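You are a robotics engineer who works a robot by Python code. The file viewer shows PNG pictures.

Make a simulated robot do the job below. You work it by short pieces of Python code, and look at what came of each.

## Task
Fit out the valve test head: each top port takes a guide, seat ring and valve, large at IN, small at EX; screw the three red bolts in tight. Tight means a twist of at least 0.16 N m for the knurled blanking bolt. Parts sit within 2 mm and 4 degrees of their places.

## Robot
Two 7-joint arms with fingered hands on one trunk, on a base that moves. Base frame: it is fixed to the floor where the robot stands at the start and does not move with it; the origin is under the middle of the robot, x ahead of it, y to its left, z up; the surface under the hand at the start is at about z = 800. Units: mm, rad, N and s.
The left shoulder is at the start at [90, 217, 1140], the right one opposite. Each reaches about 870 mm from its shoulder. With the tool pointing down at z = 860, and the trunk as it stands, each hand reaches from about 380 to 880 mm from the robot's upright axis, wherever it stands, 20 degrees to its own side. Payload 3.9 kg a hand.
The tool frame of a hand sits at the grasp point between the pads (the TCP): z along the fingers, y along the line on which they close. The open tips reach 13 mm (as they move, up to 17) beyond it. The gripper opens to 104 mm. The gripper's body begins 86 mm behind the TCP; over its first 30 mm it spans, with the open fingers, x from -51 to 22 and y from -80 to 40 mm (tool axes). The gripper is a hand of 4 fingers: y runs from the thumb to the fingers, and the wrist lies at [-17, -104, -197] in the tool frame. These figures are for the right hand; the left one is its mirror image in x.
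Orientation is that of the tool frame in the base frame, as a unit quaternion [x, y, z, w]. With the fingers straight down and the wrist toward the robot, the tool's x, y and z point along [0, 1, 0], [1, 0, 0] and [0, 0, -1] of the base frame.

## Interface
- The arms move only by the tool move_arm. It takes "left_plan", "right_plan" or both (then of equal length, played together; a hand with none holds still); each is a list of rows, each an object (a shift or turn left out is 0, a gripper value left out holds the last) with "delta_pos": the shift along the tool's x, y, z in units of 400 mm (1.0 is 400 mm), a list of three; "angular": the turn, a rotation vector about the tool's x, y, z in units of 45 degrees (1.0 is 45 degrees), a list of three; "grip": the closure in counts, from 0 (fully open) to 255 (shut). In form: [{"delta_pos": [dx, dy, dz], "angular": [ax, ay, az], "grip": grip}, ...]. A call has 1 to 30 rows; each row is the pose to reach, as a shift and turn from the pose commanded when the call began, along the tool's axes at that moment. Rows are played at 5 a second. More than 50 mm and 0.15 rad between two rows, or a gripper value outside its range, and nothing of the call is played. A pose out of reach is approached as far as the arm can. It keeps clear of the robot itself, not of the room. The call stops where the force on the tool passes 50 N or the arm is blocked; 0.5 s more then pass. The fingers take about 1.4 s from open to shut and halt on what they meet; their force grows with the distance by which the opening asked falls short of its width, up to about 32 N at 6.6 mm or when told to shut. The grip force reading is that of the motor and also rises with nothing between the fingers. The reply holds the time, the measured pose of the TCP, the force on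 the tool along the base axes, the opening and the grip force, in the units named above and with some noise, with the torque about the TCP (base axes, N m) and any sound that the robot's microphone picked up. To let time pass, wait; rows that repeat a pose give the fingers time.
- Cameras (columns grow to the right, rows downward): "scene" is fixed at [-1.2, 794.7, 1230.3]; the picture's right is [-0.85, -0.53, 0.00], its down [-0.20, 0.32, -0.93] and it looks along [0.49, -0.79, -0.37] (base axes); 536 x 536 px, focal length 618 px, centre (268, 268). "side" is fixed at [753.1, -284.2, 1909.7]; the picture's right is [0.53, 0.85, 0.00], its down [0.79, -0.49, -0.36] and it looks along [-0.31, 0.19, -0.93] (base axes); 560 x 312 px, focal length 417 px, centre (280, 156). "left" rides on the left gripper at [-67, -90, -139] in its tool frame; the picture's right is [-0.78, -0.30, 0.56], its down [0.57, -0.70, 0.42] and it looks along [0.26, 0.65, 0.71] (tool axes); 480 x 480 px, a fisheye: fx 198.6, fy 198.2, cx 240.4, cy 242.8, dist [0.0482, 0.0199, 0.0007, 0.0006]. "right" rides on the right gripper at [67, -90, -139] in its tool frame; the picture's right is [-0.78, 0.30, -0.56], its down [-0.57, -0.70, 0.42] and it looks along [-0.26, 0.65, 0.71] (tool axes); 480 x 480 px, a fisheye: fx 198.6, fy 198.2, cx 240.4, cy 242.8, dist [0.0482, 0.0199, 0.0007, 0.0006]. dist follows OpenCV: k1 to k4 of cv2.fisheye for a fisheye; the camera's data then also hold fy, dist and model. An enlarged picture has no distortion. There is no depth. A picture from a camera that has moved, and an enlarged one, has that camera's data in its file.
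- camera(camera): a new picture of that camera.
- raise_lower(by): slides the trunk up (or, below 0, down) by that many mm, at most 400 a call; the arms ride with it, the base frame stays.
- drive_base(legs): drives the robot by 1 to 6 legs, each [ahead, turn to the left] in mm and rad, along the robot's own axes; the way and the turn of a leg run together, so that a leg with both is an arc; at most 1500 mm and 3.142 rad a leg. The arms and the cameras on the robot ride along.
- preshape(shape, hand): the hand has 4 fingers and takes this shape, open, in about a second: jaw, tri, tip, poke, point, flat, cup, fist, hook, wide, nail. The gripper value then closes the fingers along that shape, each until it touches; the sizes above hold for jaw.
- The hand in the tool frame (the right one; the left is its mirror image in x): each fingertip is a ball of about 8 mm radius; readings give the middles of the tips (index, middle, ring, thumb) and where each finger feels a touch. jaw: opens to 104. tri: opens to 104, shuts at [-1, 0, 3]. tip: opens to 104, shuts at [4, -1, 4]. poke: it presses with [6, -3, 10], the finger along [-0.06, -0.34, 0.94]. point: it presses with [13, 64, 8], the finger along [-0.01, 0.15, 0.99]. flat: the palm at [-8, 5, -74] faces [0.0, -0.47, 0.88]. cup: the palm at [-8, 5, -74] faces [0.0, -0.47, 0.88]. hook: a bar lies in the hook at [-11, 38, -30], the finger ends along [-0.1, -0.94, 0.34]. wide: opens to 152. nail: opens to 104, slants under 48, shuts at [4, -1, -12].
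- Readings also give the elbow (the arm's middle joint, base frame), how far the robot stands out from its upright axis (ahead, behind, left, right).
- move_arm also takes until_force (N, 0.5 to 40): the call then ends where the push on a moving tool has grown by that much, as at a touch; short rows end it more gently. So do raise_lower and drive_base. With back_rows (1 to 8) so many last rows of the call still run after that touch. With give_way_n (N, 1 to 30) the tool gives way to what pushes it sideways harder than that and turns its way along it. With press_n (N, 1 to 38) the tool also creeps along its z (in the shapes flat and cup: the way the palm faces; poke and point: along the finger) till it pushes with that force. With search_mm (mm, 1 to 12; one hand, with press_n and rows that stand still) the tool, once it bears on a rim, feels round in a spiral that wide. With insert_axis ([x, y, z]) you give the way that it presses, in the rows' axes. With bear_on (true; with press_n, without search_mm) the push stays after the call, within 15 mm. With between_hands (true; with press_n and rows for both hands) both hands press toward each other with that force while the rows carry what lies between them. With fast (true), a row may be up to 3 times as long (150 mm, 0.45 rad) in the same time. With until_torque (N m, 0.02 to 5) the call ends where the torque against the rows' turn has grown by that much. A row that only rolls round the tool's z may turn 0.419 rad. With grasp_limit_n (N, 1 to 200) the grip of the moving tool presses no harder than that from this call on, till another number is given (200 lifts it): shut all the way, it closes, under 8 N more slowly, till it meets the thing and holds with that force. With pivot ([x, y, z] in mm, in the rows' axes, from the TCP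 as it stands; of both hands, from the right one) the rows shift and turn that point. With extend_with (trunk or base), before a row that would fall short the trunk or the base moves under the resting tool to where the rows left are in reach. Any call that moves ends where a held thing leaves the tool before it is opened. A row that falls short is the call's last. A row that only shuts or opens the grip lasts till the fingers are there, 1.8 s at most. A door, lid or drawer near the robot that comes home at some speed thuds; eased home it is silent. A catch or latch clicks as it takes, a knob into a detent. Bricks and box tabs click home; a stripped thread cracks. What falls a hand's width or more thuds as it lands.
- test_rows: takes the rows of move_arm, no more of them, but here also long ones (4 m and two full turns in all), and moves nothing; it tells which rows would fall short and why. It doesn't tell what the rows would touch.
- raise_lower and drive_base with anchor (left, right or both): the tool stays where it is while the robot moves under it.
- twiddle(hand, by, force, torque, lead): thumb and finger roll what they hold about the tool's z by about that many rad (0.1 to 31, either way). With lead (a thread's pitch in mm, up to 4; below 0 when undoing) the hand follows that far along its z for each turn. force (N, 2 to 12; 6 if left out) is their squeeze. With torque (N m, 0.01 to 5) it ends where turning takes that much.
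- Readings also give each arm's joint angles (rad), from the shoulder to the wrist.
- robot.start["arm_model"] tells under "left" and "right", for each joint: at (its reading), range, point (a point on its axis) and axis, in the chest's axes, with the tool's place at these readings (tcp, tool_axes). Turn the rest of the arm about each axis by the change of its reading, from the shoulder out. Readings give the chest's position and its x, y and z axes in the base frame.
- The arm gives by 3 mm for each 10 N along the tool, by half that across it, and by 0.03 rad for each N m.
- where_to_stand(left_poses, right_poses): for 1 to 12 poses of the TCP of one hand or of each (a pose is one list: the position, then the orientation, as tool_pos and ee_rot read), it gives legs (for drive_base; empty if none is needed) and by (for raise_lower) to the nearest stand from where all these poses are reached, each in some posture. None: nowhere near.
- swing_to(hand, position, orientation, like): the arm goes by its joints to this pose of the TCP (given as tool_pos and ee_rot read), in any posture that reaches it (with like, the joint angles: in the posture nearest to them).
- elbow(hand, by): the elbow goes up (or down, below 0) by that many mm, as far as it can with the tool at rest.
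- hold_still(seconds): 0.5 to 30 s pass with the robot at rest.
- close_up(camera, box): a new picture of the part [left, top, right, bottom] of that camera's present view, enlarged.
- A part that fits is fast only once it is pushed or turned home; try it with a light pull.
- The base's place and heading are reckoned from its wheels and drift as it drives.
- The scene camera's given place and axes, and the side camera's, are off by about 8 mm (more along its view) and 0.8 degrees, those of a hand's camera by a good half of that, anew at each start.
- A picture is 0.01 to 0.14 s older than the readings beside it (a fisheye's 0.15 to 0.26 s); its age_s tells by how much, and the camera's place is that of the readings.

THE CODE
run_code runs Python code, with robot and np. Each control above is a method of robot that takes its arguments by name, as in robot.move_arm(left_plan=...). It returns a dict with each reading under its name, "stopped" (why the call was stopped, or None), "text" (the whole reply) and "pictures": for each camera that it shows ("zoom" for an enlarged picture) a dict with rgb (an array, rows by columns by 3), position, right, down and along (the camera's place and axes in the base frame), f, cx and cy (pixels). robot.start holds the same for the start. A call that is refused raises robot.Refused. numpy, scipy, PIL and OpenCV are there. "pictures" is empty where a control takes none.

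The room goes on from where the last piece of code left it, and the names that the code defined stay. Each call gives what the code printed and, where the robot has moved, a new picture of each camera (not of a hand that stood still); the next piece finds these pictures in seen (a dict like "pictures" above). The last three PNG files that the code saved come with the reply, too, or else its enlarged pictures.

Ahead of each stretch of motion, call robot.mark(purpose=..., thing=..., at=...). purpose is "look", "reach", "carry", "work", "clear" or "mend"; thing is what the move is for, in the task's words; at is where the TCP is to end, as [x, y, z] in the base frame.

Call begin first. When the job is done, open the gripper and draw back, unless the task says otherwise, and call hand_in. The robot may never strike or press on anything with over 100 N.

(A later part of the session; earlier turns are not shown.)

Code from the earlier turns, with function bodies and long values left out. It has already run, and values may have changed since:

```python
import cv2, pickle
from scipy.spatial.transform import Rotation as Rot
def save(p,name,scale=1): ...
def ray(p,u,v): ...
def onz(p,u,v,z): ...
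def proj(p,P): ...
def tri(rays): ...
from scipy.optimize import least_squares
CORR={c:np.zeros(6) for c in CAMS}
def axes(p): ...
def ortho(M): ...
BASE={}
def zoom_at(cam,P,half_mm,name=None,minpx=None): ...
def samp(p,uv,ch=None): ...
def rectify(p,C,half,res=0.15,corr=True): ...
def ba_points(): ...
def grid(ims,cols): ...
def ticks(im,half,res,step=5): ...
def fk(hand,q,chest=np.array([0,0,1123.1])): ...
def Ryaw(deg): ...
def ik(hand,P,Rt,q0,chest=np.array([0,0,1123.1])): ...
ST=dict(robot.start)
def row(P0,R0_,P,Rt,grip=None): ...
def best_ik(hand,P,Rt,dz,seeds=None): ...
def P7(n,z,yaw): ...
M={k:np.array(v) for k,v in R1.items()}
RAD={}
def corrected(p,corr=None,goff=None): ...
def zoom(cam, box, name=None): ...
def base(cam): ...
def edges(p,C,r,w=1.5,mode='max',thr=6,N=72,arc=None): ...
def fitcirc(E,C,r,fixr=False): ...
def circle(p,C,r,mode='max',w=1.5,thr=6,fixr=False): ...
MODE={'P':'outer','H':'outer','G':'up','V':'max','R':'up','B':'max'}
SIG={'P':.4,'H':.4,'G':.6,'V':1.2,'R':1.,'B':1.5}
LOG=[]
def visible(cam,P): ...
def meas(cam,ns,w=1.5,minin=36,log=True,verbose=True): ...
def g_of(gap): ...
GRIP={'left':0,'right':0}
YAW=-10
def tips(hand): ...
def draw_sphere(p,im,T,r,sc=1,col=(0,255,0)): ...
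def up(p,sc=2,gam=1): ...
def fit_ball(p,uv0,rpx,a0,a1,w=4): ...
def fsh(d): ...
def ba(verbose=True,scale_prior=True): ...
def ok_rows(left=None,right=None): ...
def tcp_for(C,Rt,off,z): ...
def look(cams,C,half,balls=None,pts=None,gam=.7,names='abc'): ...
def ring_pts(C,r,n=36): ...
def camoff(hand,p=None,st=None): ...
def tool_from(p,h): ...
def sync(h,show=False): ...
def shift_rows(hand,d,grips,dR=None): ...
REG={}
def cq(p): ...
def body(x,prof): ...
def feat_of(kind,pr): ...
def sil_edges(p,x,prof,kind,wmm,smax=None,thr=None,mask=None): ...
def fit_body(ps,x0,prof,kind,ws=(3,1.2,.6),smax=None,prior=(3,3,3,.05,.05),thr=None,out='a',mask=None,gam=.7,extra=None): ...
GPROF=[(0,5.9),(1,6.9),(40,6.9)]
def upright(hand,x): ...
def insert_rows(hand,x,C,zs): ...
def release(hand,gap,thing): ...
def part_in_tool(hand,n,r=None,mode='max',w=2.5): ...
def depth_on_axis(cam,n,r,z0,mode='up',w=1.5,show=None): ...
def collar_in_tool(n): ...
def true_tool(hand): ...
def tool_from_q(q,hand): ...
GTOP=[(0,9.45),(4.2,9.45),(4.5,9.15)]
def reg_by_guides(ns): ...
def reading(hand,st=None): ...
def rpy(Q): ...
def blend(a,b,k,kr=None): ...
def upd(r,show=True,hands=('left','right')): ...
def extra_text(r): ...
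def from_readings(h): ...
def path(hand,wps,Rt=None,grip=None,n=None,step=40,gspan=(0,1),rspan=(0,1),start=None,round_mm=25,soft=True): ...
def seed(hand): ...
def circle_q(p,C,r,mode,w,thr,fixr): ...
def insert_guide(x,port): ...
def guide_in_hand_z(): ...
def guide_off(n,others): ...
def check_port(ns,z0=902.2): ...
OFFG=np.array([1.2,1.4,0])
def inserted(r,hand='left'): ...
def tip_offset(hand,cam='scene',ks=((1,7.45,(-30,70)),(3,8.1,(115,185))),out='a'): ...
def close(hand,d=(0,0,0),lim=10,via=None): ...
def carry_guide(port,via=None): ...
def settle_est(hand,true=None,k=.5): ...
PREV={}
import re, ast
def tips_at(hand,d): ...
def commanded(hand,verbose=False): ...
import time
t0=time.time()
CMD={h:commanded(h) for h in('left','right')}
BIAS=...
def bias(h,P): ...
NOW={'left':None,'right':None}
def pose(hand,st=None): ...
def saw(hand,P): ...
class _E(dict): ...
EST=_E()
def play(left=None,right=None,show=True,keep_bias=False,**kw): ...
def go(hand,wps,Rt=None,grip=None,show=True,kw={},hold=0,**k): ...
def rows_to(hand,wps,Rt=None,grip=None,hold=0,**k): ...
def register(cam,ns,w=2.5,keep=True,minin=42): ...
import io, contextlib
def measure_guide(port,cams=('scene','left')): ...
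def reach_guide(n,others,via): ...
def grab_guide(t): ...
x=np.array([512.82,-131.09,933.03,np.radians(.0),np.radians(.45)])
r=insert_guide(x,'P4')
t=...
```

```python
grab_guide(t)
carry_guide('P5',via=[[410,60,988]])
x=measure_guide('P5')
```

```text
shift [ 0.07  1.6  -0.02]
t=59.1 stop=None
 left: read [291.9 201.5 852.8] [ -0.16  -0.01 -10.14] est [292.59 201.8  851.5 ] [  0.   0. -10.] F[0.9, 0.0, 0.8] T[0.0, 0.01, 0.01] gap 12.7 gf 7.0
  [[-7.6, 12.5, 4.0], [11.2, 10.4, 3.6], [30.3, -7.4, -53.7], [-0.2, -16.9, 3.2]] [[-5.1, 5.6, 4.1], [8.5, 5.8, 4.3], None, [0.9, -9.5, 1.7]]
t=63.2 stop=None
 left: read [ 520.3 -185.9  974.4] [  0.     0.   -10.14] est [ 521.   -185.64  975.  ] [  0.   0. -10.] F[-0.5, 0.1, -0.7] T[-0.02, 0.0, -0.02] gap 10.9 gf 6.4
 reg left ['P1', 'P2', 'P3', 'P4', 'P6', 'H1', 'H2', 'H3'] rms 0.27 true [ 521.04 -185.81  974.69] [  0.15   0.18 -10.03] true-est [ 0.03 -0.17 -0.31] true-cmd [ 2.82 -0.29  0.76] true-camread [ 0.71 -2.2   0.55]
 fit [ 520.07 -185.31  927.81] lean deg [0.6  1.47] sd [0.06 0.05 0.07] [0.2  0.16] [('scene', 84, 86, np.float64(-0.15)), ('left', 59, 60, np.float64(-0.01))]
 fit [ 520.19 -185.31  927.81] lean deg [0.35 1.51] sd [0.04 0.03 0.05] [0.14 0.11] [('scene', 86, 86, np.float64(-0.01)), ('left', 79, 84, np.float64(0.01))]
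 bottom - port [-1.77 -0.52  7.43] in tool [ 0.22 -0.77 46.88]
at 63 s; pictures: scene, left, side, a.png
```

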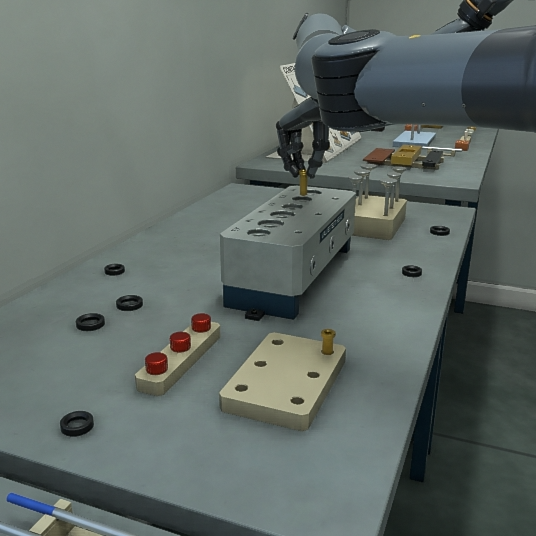

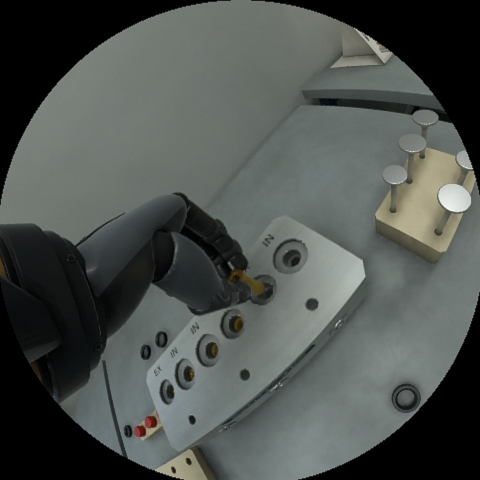

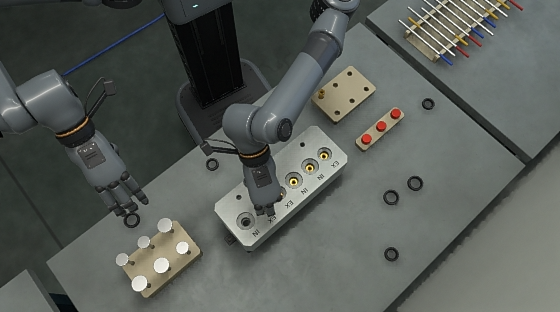

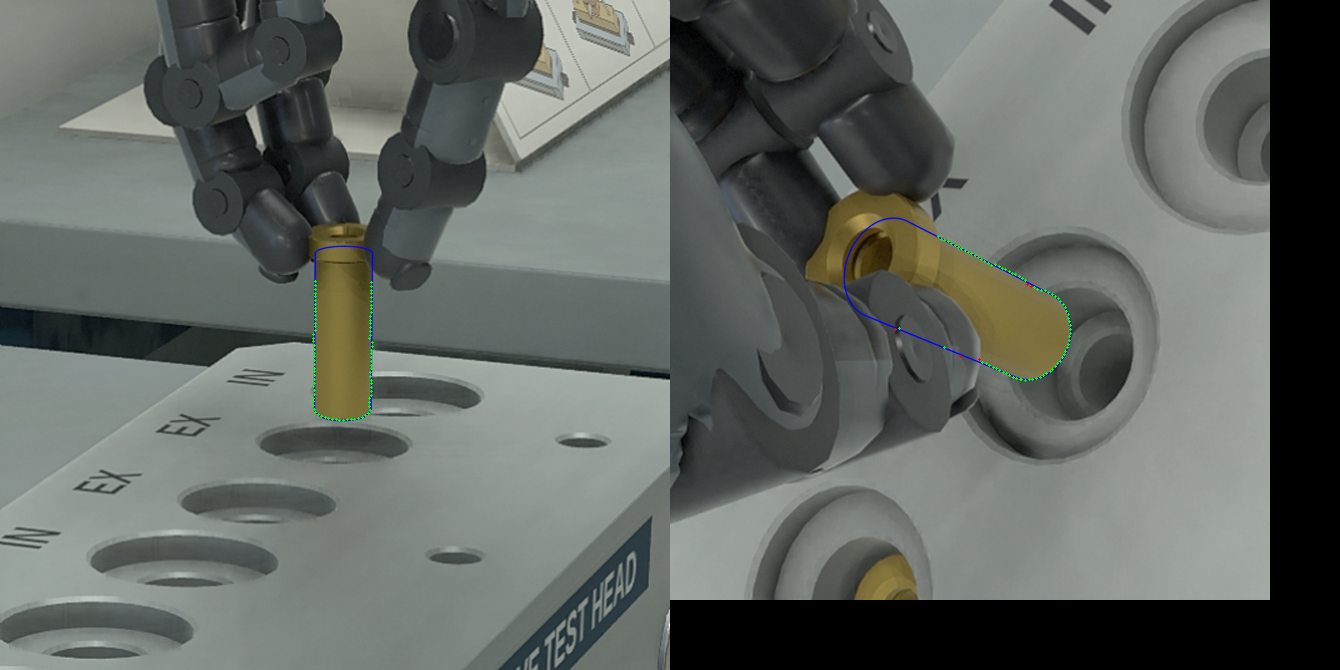

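```python
r=insert_guide(x,'P5')
look(['scene'],M['P5']+[0,0,5],35,None,None,names='c')
if inserted(r):
    release('left',36,'guide')
    t=reach_guide('G6',[],via=[[410,60,958]])
    print(tip_offset('left',out='a'))
    check_port(['P4','P5'])
```

```text
t=65.2 stop=None
 left: read [ 520.1 -186.   934.1] [  1.39  -0.12 -10.14] est [ 522.52 -186.54  934.5 ] [  1.55  -0.09 -10.  ] F[1.3, 0.8, 0.6] T[0.01, 0.0, -0.03] gap 10.3 gf 7.0
  [[-3.5, 7.9, 4.3], [8.4, 6.9, 4.3], None, [0.5, -9.5, 3.7]]
t=70.6 stop=None
 left: read [302.  142.9 850.4] [ -0.09   0.07 -10.14] est [302.73 142.66 851.5 ] [  0.   0. -10.] F[-0.1, -0.3, -0.2] T[0.02, 0.01, 0.0] gap 36.1 gf 0.1
 reg left ['G6'] rms 0.04 true [302.39 143.74 851.62] [ 0.05  0.02 -9.96] true-est [-0.34  1.08  0.12] true-cmd [ 1.44  1.3  -0.45] true-camread [-1.07 -0.59  0.45]
 fit [304.32 143.59 846.59] lean deg [-0. -0.] sd [0.03 0.02 0.02] [0.03 0.03] [('left', 55, 55, np.float64(-0.0))]
 seen-map [ 0.   -0.01 -0.  ] in tool [0.19 1.93 0.53]
  tip 1 right,down [-0.35  1.75] 0.32
  tip 3 right,down [-0.8  -0.35] 0.35
[-0.58  0.7 ]
P4 guide top [-18.47   0.13   5.58  72.  ]
P5 guide top [-18.08   0.21   5.6   72.  ]
at 71 s; pictures: scene, left, side, c.png, a.png, b.png
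```

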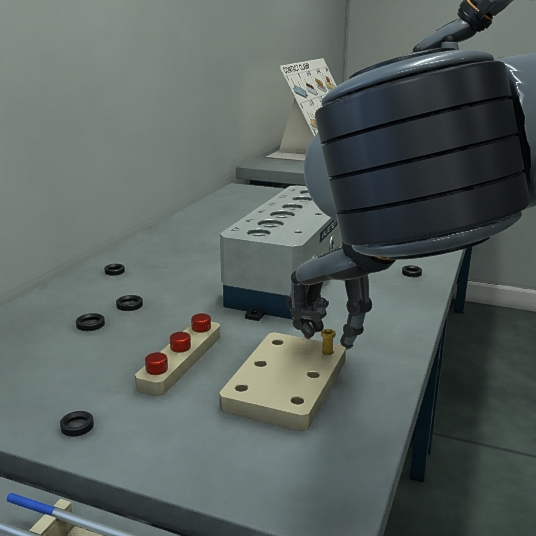

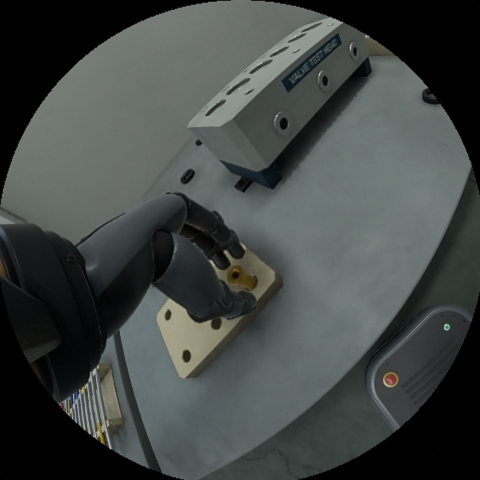

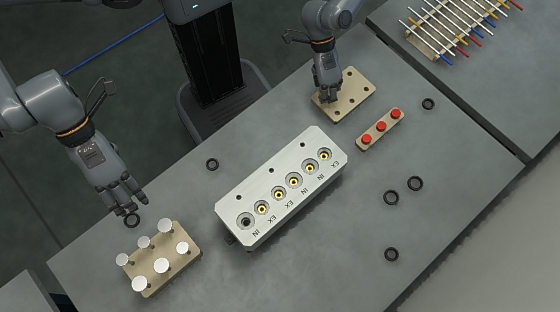

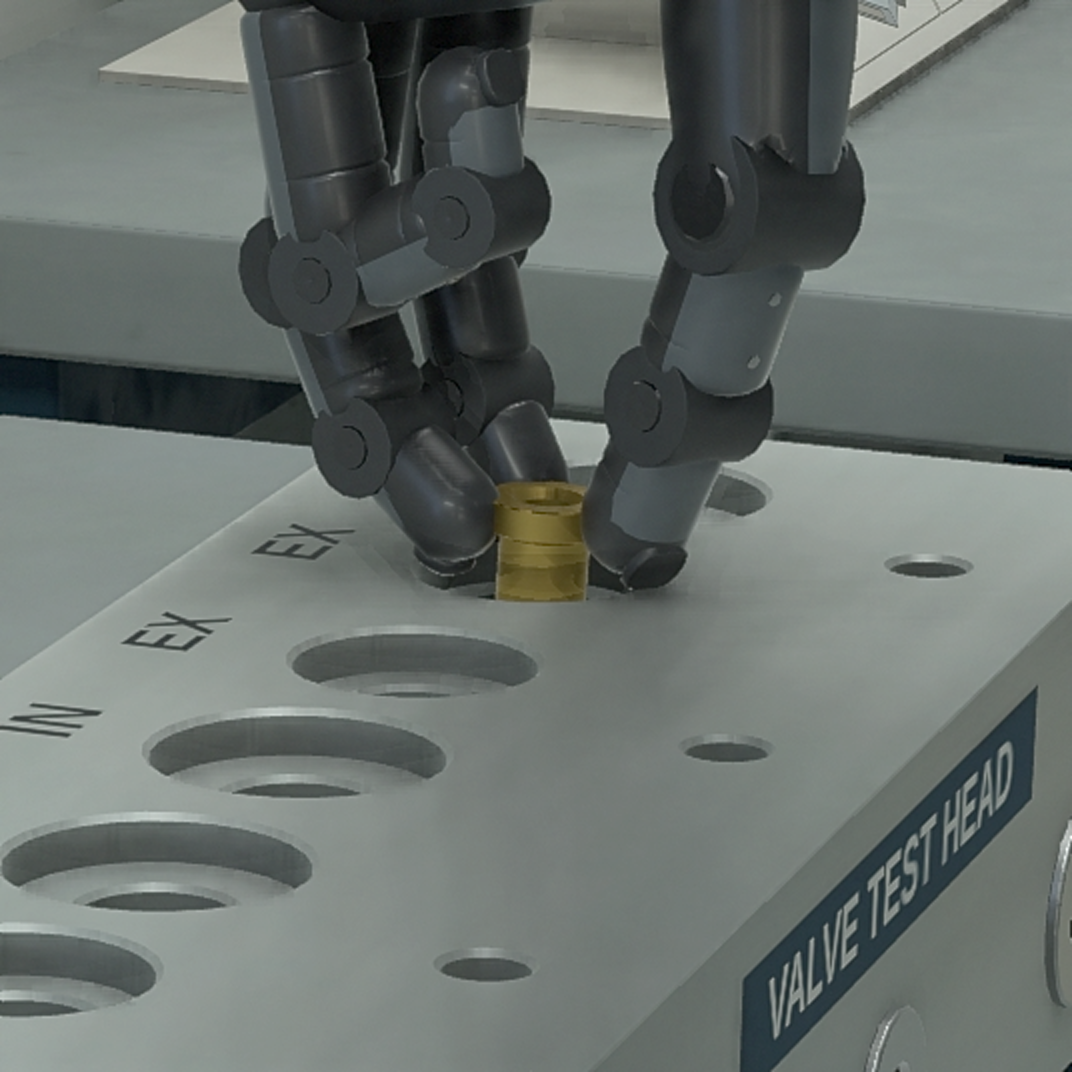

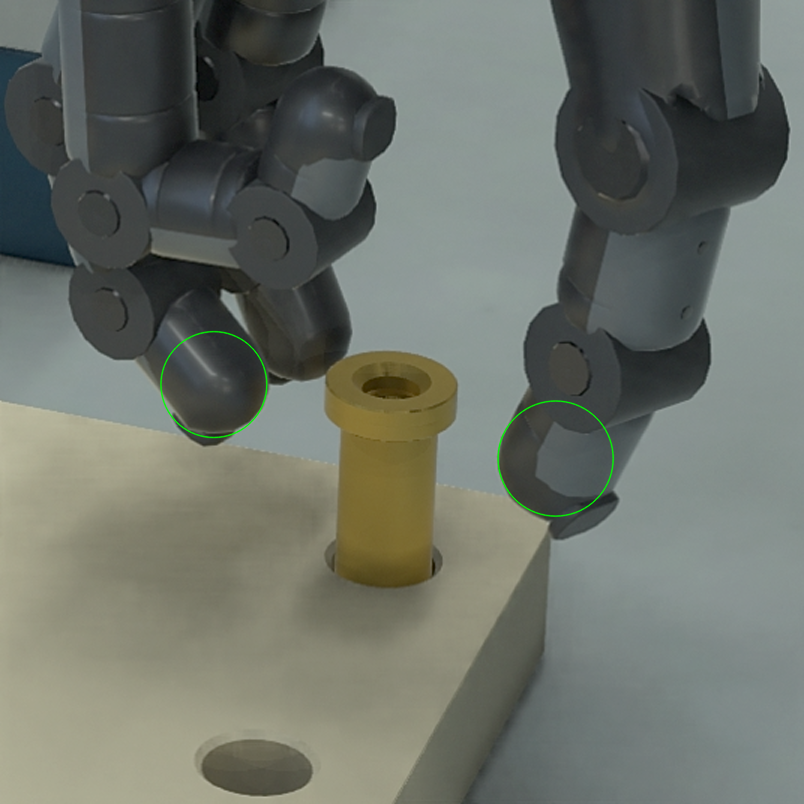

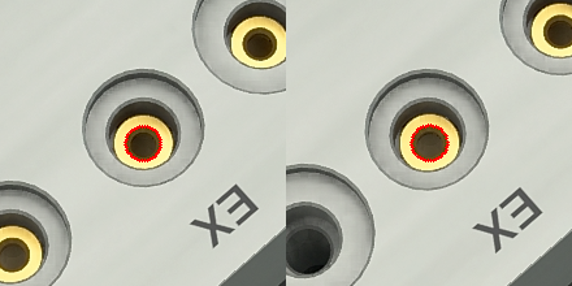

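```python
Ph=tcp_for(M['P6'],Ryaw(YAW),np.array([1.0,0.8,0]),975); P,Q=pose('left')
ok_rows(left=rows_to('left',[P+[0,0,70],[410,30,988],Ph+[0,0,12],Ph,Ph-[0,0,42]],Ryaw(YAW),step=38))
grab_guide(t)
carry_guide('P6',via=[[410,30,988]])
x=measure_guide('P6')
```

```text
shift [ 0.34 -1.09  0.  ]
t=72.5 stop=None
 left: read [302.  142.5 850.3] [ -0.16  -0.01 -10.14] est [303.08 141.57 851.5 ] [  0.   0. -10.] F[1.2, -0.2, 0.4] T[0.01, -0.02, -0.02] gap 11.5 gf 6.0
  [[-8.5, 12.0, 3.9], [11.1, 10.1, 3.8], [31.1, -7.0, -54.0], [0.0, -18.2, 2.7]] [[-5.6, 5.2, 4.2], [6.7, 5.9, 4.0], None, [0.4, -11.7, 2.1]]
t=76.4 stop=None
 left: read [ 526.7 -235.7  975.5] [ -0.16  -0.01 -10.14] est [ 529.45 -234.96  975.  ] [  0.   0. -10.] F[-0.8, 0.6, -0.8] T[0.0, 0.01, 0.0] gap 10.2 gf 10.6
 reg left ['P1', 'P2', 'P3', 'P4', 'P5', 'H1', 'H2', 'H3'] rms 0.24 true [ 527.57 -235.84  974.93] [  0.14   0.1  -10.06] true-est [-1.88 -0.88 -0.07] true-cmd [ 0.93 -1.15  0.71] true-camread [-0.13 -1.39 -0.55]
 fit [ 526.7  -235.47  930.62] lean deg [0.86 0.48] sd [0.06 0.05 0.08] [0.22 0.17] [('scene', 76, 84, np.float64(-0.16)), ('left', 58, 60, np.float64(-0.01))]
 fit [ 526.75 -235.46  930.69] lean deg [0.59 0.33] sd [0.04 0.03 0.05] [0.13 0.1 ] [('scene', 72, 75, np.float64(-0.09)), ('left', 73, 80, np.float64(0.01))]
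 bottom - port [-3.66 -1.35 10.31] in tool [ 0.12 -0.79 44.24]
at 76 s; pictures: scene, left, side, a.png
```

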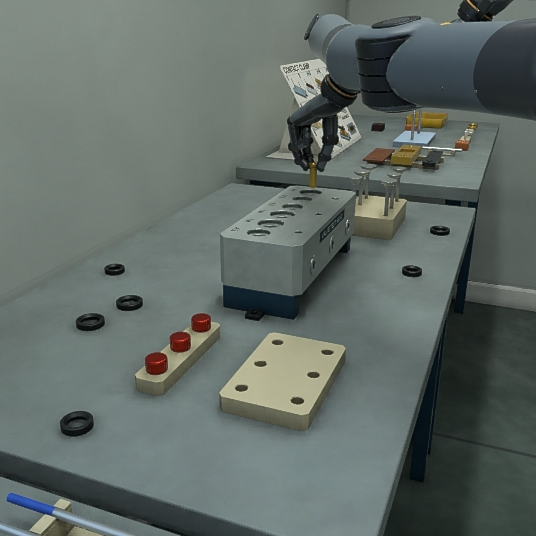

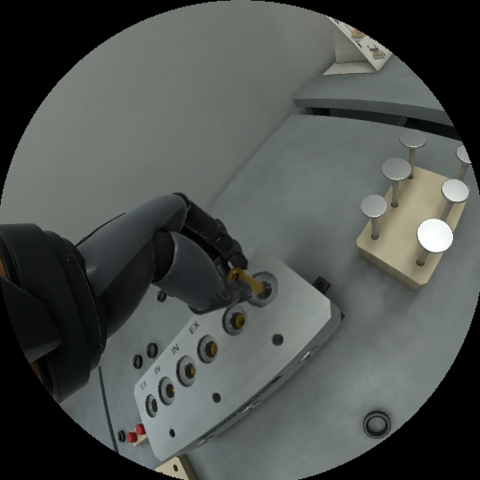

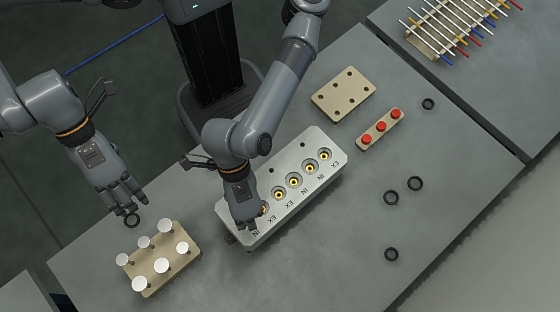

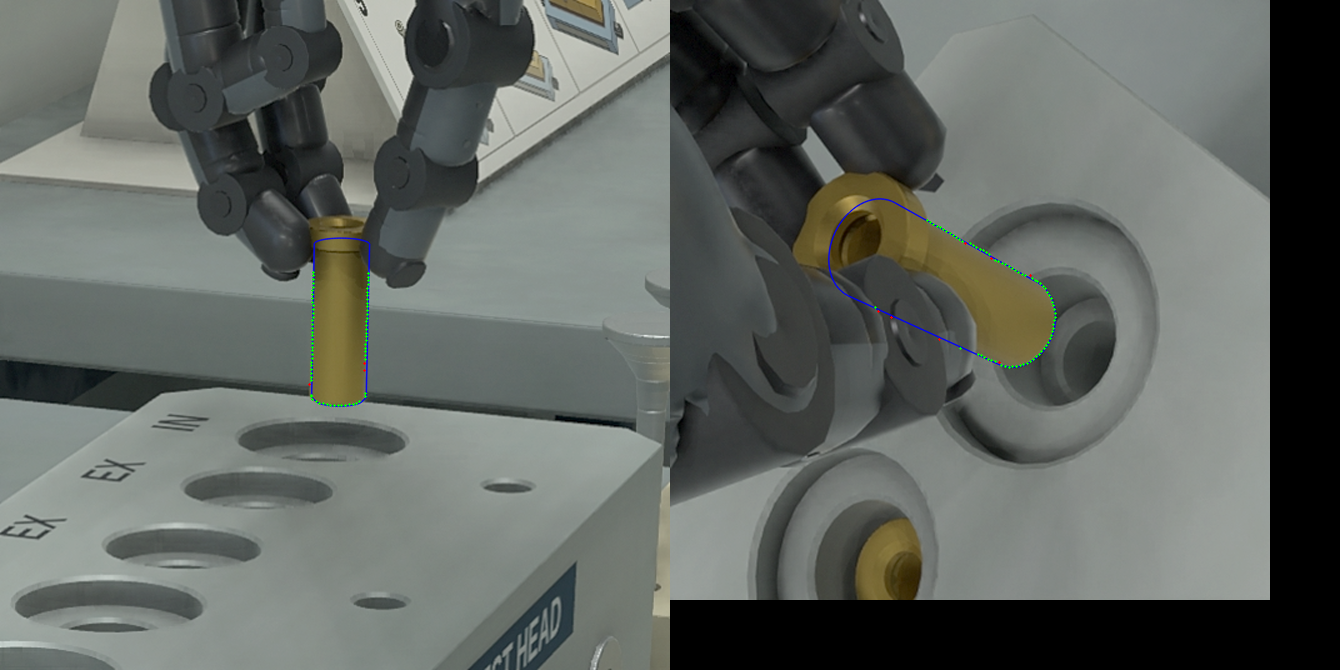

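```python
for p,nm in ((zoom_at('left',M['P6']-[0,0,18],18),'left now'),):
    im=up(p,2,.8)
    for z,r_,col in((-23,7.25,(255,0,0)),(-23,8.1,(0,255,0)),(-23,10.9,(0,0,255)),(-7,11.9,(255,255,0))):
        for u,v in proj(cq(p),ring_pts(M['P6']+[0,0,z],r_,60)): cv2.circle(im,(int(u*2),int(v*2)),1,col,-1)
    save(im,'a')
r=insert_guide(x,'P6')
look(['scene'],M['P6']+[0,0,5],35,None,None,names='c')
```

```text
t=78.7 stop=None
 left: read [ 530.2 -233.6  933.7] [  0.29  -0.54 -10.14] est [ 530.77 -234.75  934.5 ] [  0.43  -0.52 -10.  ] F[-0.5, 0.0, -0.4] T[0.01, 0.05, 0.01] gap 10.2 gf 10.3
  [[-5.0, 7.7, 3.9], [8.2, 5.6, 4.0], None, [1.1, -9.2, 2.3]]
at 79 s; pictures: scene, left, side, a.png, c.png
```

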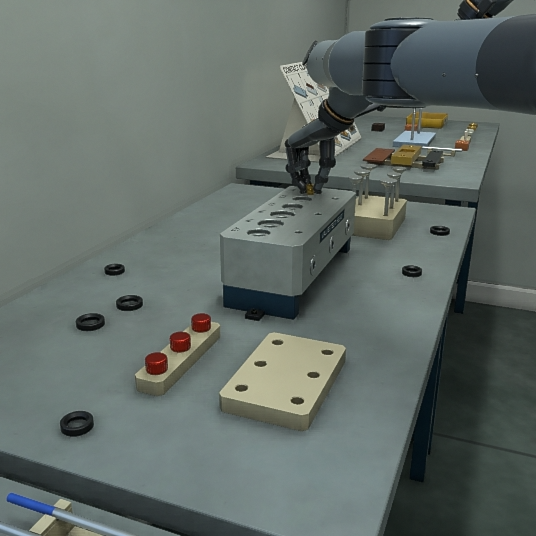

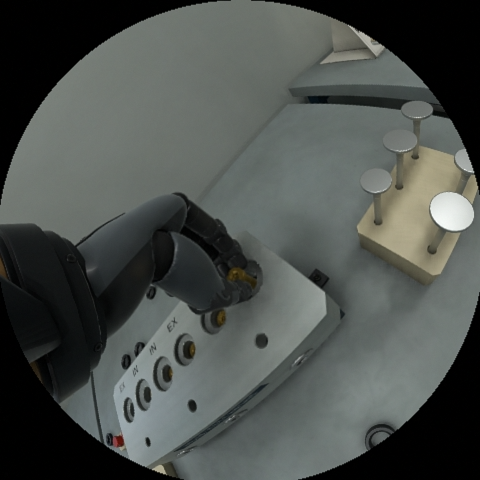

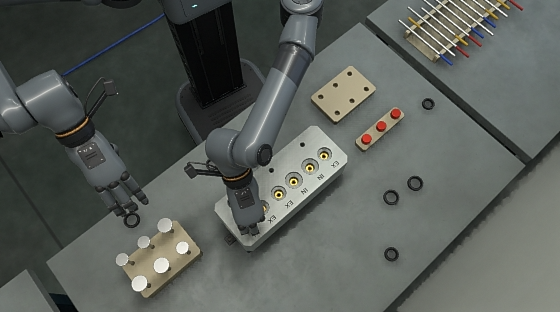

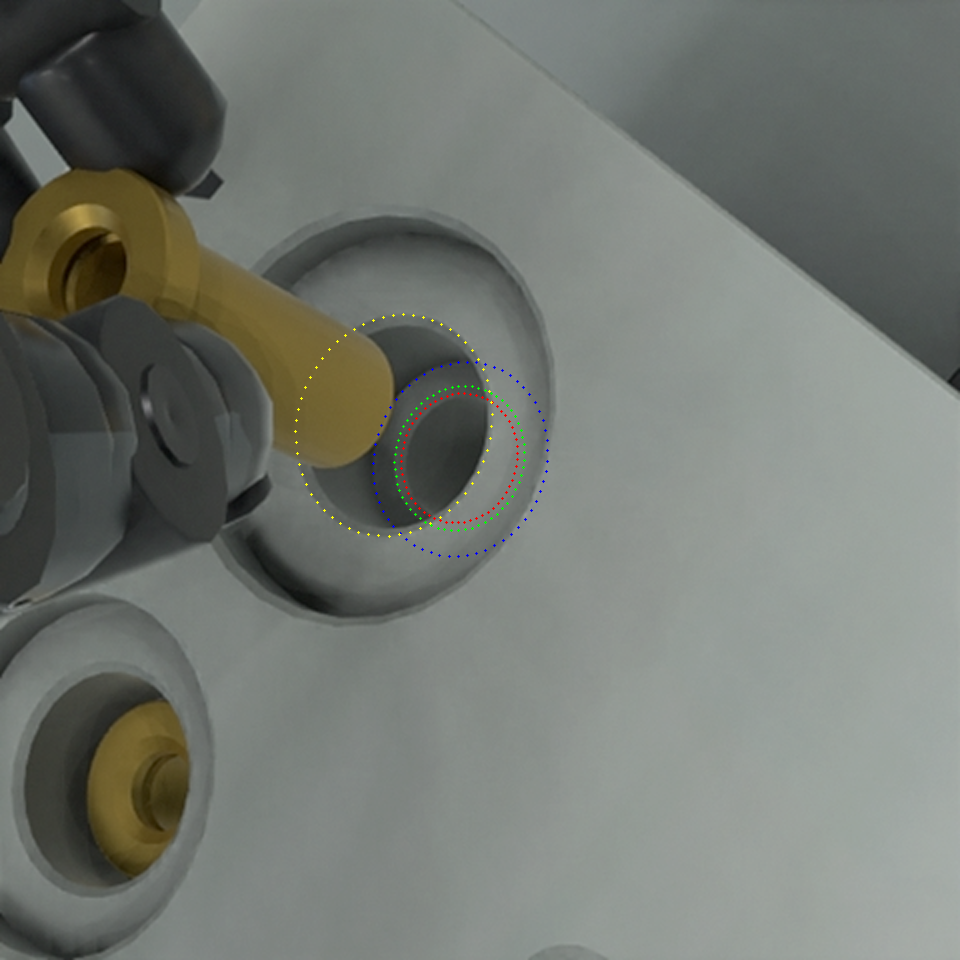

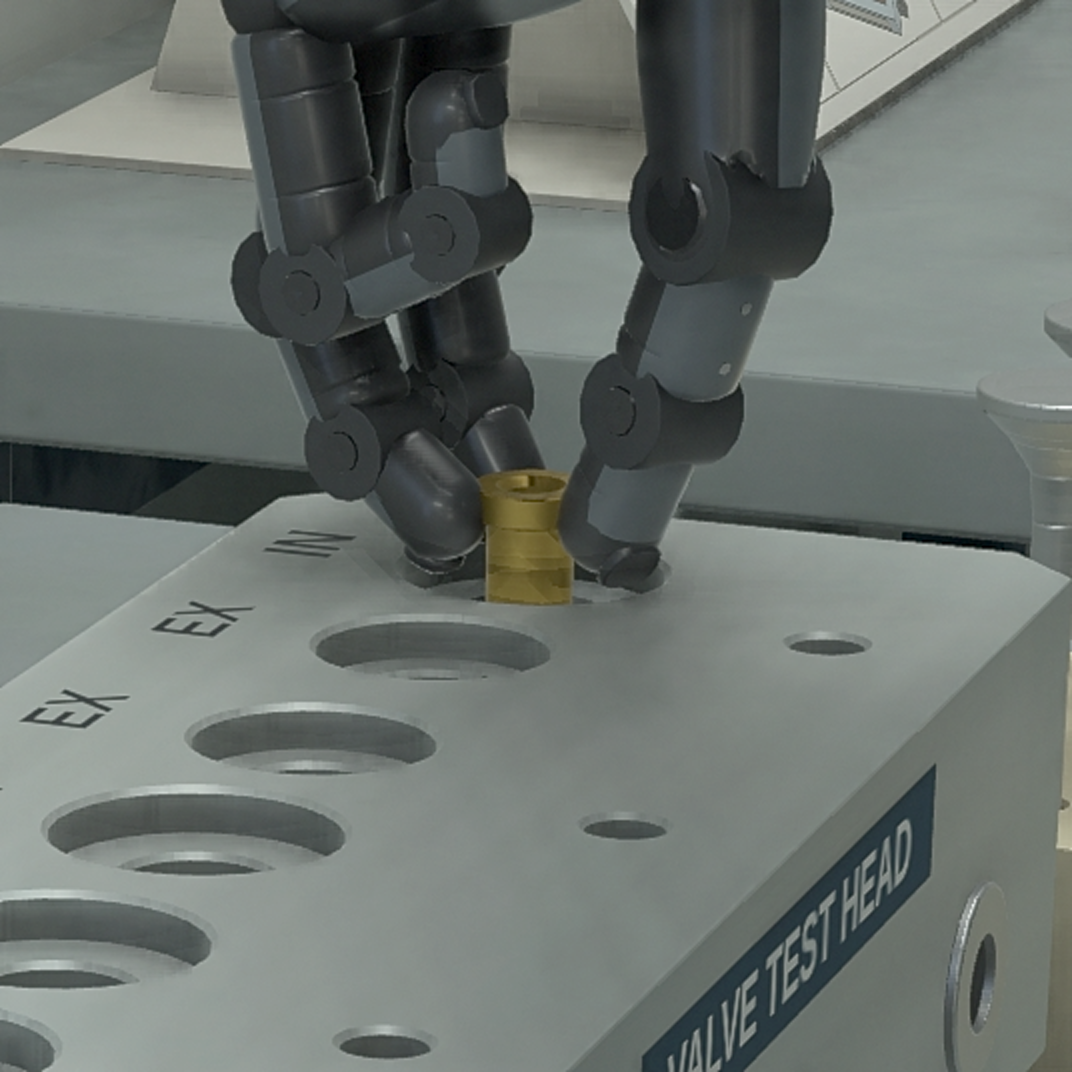

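```python
def reach_txt(hand,poses):
    P0,Q0=CMD[hand]
    return robot.test_rows(**{hand+'_plan':[row(P0,Q0,P,Q) for P,Q in poses]})['text'].split('\n')[0][:230]
def at(n,z): return np.array([M[n][0],M[n][1],z],float)
for yaw in (-5,5,15):
    for n,pt in (('R1','P1'),('R2','P2'),('R3','P3'),('R4','P4')):
        Y=Ryaw(yaw); print(yaw,n,reach_txt('left',[(at('P6',960),Ryaw(-10)),(at('P1',960),Y),(at(n,900),Y),(at(n,803),Y),(at(n,950),Y),(at(pt,950),Y),(at(pt,925),Y)]))
for yaw in (-25,-10,5):
    for n,pt in (('R5','P5'),('R6','P6')):
        Y=Ryaw(yaw); print(yaw,n,reach_txt('right',[(at(n,1000),Y),(at(n,900),Y),(at(n,803),Y),(at(n,950),Y)]))
```

```text
-5 R1 left hand would fall short: row 3, 4, 5 (row 3: joint 7 at its end (1 is at the shoulder); short by 22.0 mm and 0.0 rad; another posture of the arm reaches the last pose; with extend_with the robot looks for a place from which the
-5 R2 every row is in reach
-5 R3 every row is in reach
-5 R4 left hand would fall short: row 3, 4, 5, 6 (row 3: joint 7 at its end (1 is at the shoulder); short by 81.0 mm and 0.0 rad; another posture of the arm reaches the last pose; with extend_with the robot looks for a place from which 
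5 R1 every row is in reach
5 R2 every row is in reach
5 R3 every row is in reach
5 R4 left hand would fall short: row 3, 4, 5, 6 (row 3: joint 4 at its end (1 is at the shoulder); short by 81.0 mm and 0.0 rad; another posture of the arm reaches the last pose; with extend_with the robot looks for a place from which 
15 R1 every row is in reach
15 R2 every row is in reach
15 R3 every row is in reach
15 R4 left hand would fall short: row 3, 4, 5, 6 (row 3: joint 4 at its end (1 is at the shoulder); short by 87.0 mm and 0.0 rad; another posture of the arm reaches the last pose; with extend_with the robot looks for a place from which 
-25 R5 every row is in reach
-25 R6 every row is in reach
-10 R5 every row is in reach
-10 R6 every row is in reach
5 R5 every row is in reach
5 R6 right hand would fall short: row 1, 2, 3, 4 (row 1: joint 7 at its end (1 is at the shoulder); short by 125.0 mm and 0.087 rad; another posture of the arm reaches the last pose; with extend_with the robot looks for a place from wh
at 79 s; pictures: scene, side
```

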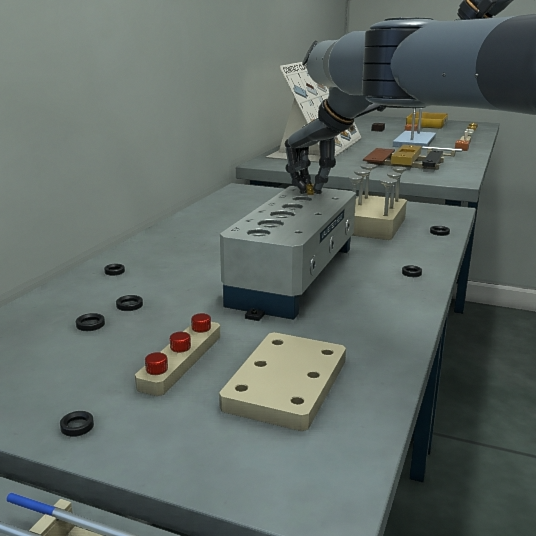

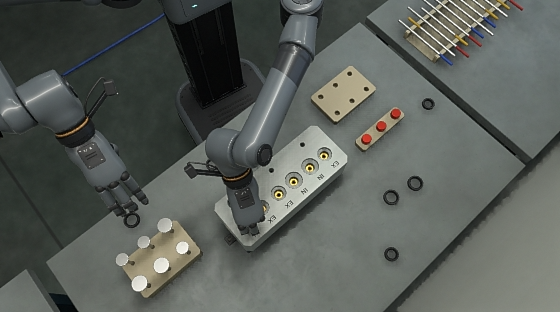

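```python
release('left',36,'guide')
YR=10
P,Q=pose('left'); Pr=tcp_for(M['R1'],Ryaw(YR),np.array([-4,-1,0]),870)
robot.mark(purpose='reach',thing='seat ring',at=[Pr[0],Pr[1],800])
go('left',[P+[0,0,25],[490,100,960],Pr+[0,-20,45],Pr],Ryaw(YR),grip=g_of(70),step=46,rspan=(.05,.8),gspan=(.3,1))
check_port(['P1','P2','P3','P4','P5','P6'])
r=upd(robot.preshape(shape='nail',hand='left'),hands=['left']); GRIP['left']=0; print(ST['left_fingertips'])
register('left',['R1'])
go('left',[Pr+[0,0,-45]],Ryaw(YR),grip=g_of(46),step=15,hold=1); print(ST['left_fingertips'])
look(['scene','left'],M['R1']+[0,0,15],45,tips('left')[[0,1,3]],ring_pts(M['R1'],13.9),names='ac')
```

```text
t=84.7 stop=None
 left: read [482.9 413.6 869.9] [ 0.15 -0.18  9.98] est [484.79 413.31 870.  ] [ 0.  0. 10.] F[0.7, -0.1, -0.3] T[0.03, 0.03, -0.04] gap 69.0 gf 0.1
P1 guide top [-18.22   0.09   5.59  72.  ]
P2 guide top [-18.61   0.16   5.58  72.  ]
P3 guide top [-18.34   0.02   5.59  72.  ]
P4 guide top [-18.47   0.13   5.58  72.  ]
P5 guide top [-18.08   0.21   5.6   72.  ]
P6 guide top [-17.56   0.04   5.6   72.  ]
t=85.6 stop=None
 left: read [482.8 413.7 869.8] [ 0.15 -0.18  9.98] est [484.79 413.31 870.  ] [ 0.  0. 10.] F[0.7, 0.3, 0.5] T[0.0, 0.03, -0.02] gap 94.9 gf 0.1
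[[-12.6, 55.0, 4.4], [11.2, -4.2, -41.2], [30.2, -7.0, -53.8], [0.4, -60.4, 1.0]]
 reg left ['R1'] rms 0.09 true [484.44 414.71 870.49] [ 0.09 -0.01 10.04] true-est [-0.35  1.4   0.49] true-cmd [1.52 2.07 0.12] true-camread [0.33 1.   1.47]
t=88.5 stop=None
 left: read [482.9 413.8 825.4] [ 0.15 -0.18  9.98] est [484.79 413.31 824.99] [ 0.  0. 10.] F[1.2, -0.5, 0.2] T[0.02, -0.01, -0.02] gap 40.9 gf 0.0
[[-9.9, 25.5, -12.2], [11.6, -3.3, -49.5], [30.3, -6.4, -56.3], [-0.8, -27.6, -12.9]]
at 88 s; pictures: scene, left, side, b.png, a.png, c.png
```

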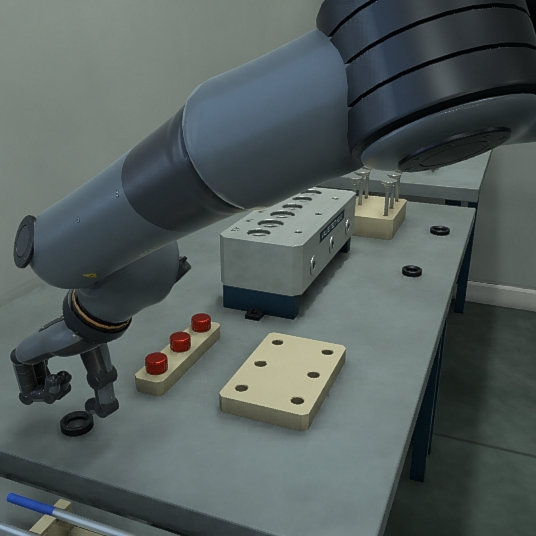

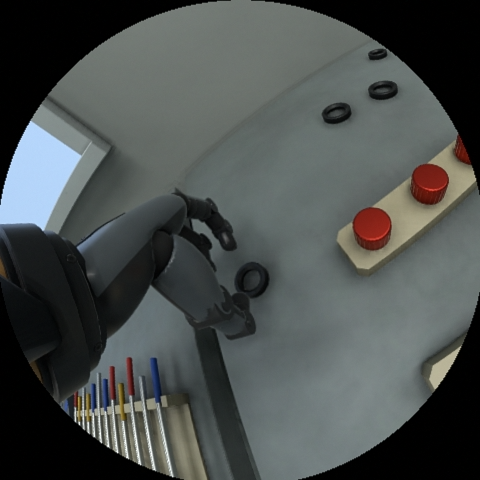

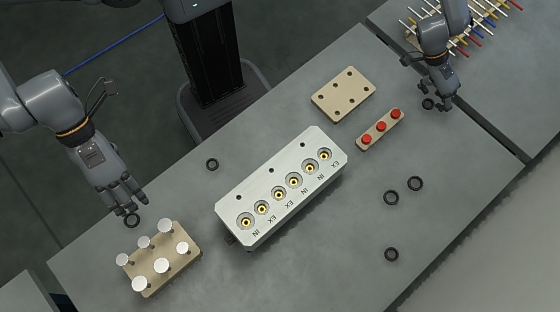

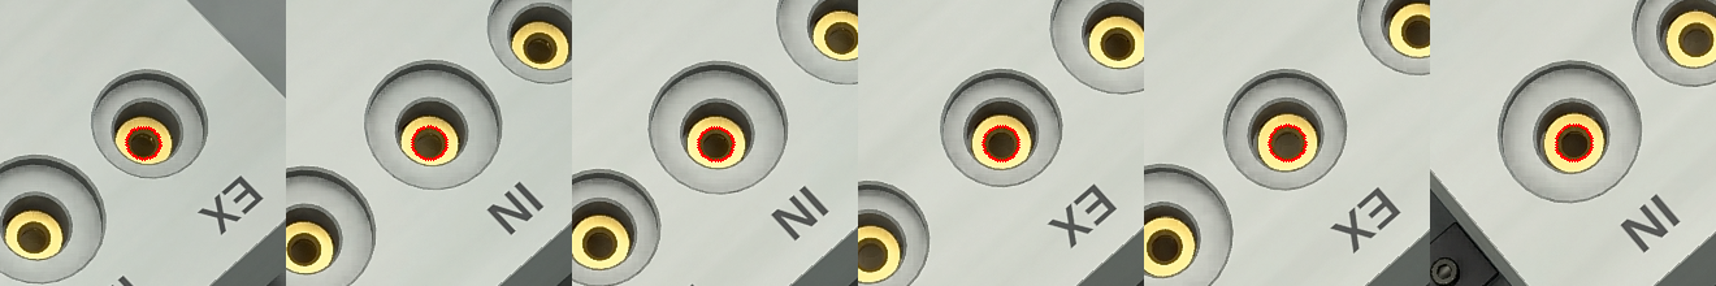

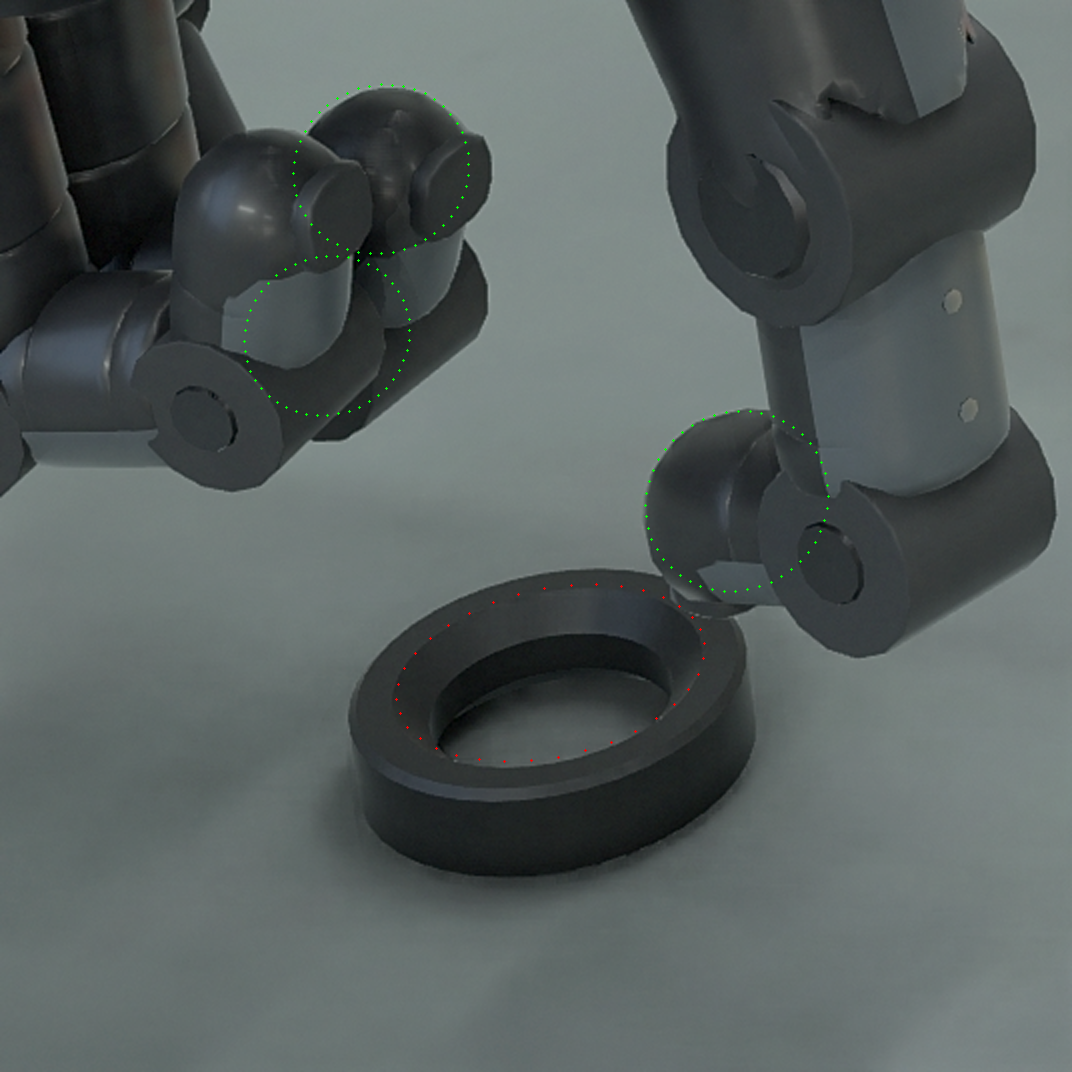

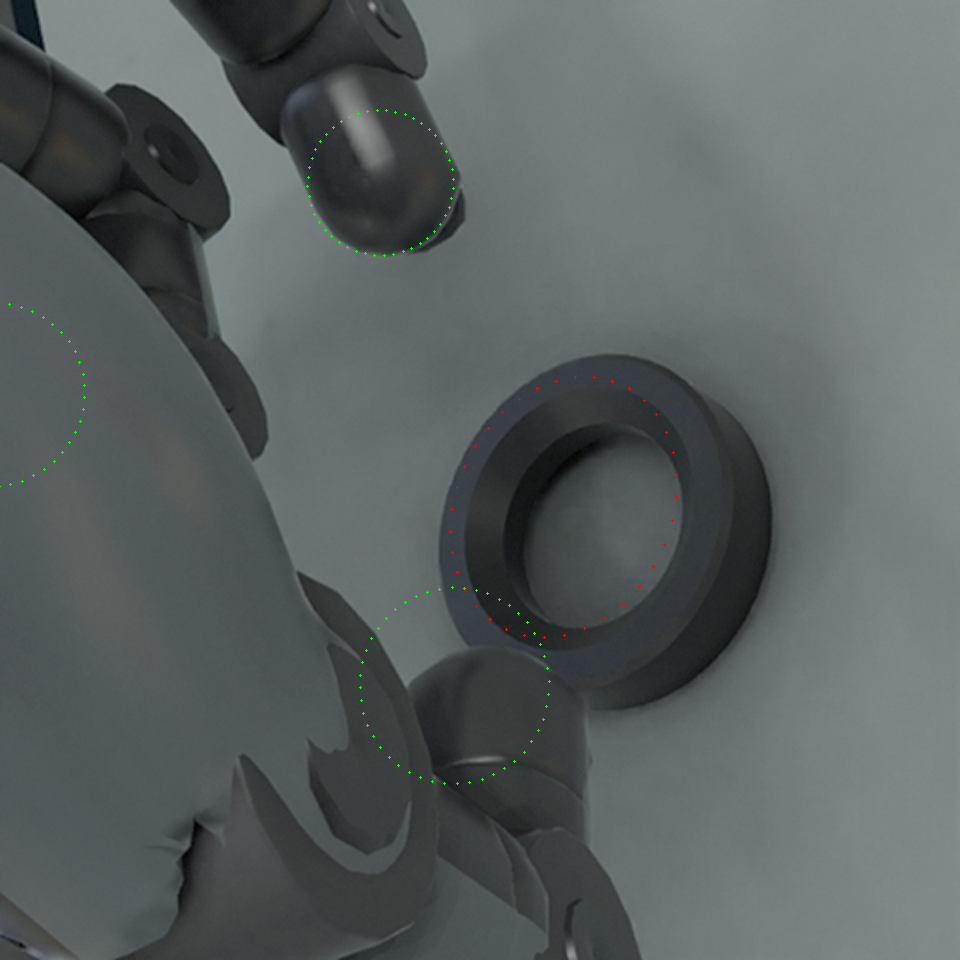

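```python
def rprof(r): return [(0,r-.7),(.7,r),(9.3,r),(10,r-.7)]
RR={'R1':18,'R4':18,'R5':18,'R2':21,'R3':21,'R6':21}
def ring_on_table(hand,n,cams=()):
    seed(hand); p=zoom_at(hand,M[n]-[0,0,5],RR[n]+10)
    x0=np.array([*(M[n]-[0,0,10]),0,0])
    x=fit_body([p],x0,rprof(RR[n]),'dark',ws=(4,1.5,.6),prior=(4,4,1.0,.0005,.0005),thr=6,gam=.5)
    P,Q=pose(hand); print(' ring seen - map',x[:3]-x0[:3],'in tool',Q.T@(x[:3]-P)); return x
for c in('scene','side'):
    base(c); p=zoom_at(c,M['R1']-[0,0,5],28)
    if c=='scene': xs=fit_body([p],np.array([*(M['R1']-[0,0,10]),0,0]),rprof(18),'dark',ws=(2,1,.6),prior=(4,4,.05,.0005,.0005),thr=6,gam=.5,out='b')
x=ring_on_table('left','R1')
print(M['R1'])
```

```text
fit [484.42 409.72 800.14] lean deg [ 0.05 -0.03] sd [0.06 0.05 0.05] [0.03 0.03] [('scene', 156, 183, np.float64(-0.13))]
 fit [485.27 408.52 798.33] lean deg [0.01 0.01] sd [0.04 0.04 0.08] [0.03 0.03] [('left', 185, 189, np.float64(-0.01))]
 ring seen - map [ 0.77 -0.67 -1.85] in tool [-4.8  -0.35 26.66]
[484.5  409.19 810.19]
at 88 s; pictures: b.png, a.png
```

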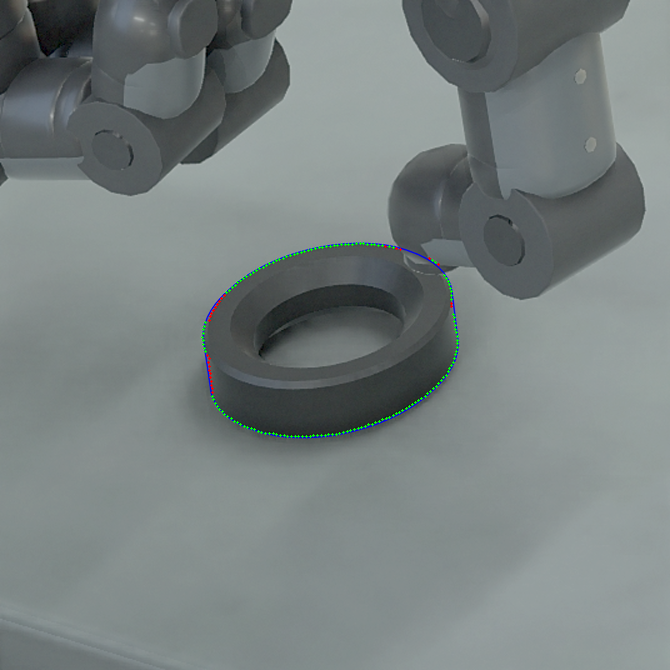

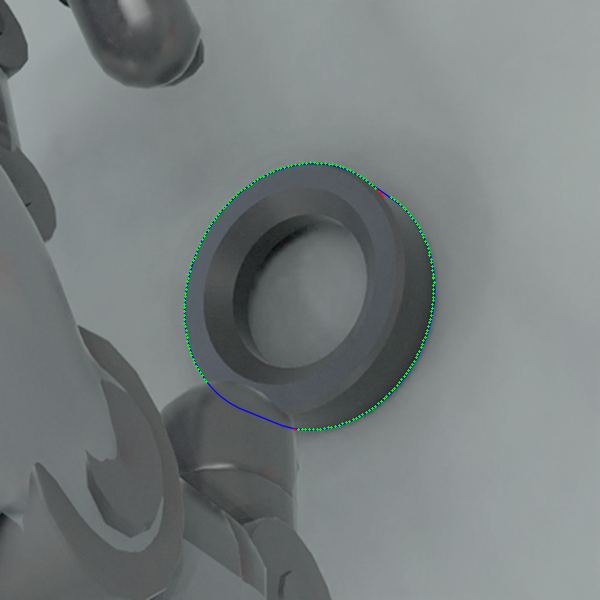

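```python
RR={k:v-.17 for k,v in RR.items()}
P,Q=pose('left')
go('left',[[P[0],P[1],801]],None,grip=g_of(52),step=12,gspan=(0,.2),soft=False); print(ST['left_fingertips'])
r=play(left=shift_rows('left',[0,0,0],[GRIP['left']]*2),press_n=3); print(ST['left_fingertips'],ST.get('left_touch'))
look(['scene','left'],M['R1'],40,tips('left')[[0,1,3]],None,names='ac')
```

```text
t=89.8 stop=None
 left: read [483.7 412.2 801.1] [ 0.16 -0.01  9.98] est [484.79 413.31 801.  ] [ 0.  0. 10.] F[-0.1, 0.0, 0.2] T[0.04, 0.03, -0.03] gap 52.2 gf 0.0
[[-10.2, 33.2, -9.5], [11.4, -3.7, -46.3], [30.1, -7.1, -53.5], [-0.4, -33.6, -10.2]]
  (commanded pose read back) [482.94 411.9  798.36]
t=90.7 stop=None
 left: read [481.3 410.6 798.6] [ 0.07 -0.09  9.98] est [484.81 412.58 797.98] [0.01 0.02 9.99] F[-0.1, 0.5, 1.9] T[0.0, 0.02, 0.0] gap 52.1 gf 0.1
[[-10.2, 33.2, -9.5], [11.4, -3.7, -46.3], [30.1, -7.1, -53.5], [-0.4, -33.6, -10.2]] [[-13.7, 30.3, -1.1], None, None, [-4.9, -30.3, -1.3]]
at 91 s; pictures: scene, left, side, a.png, c.png
```

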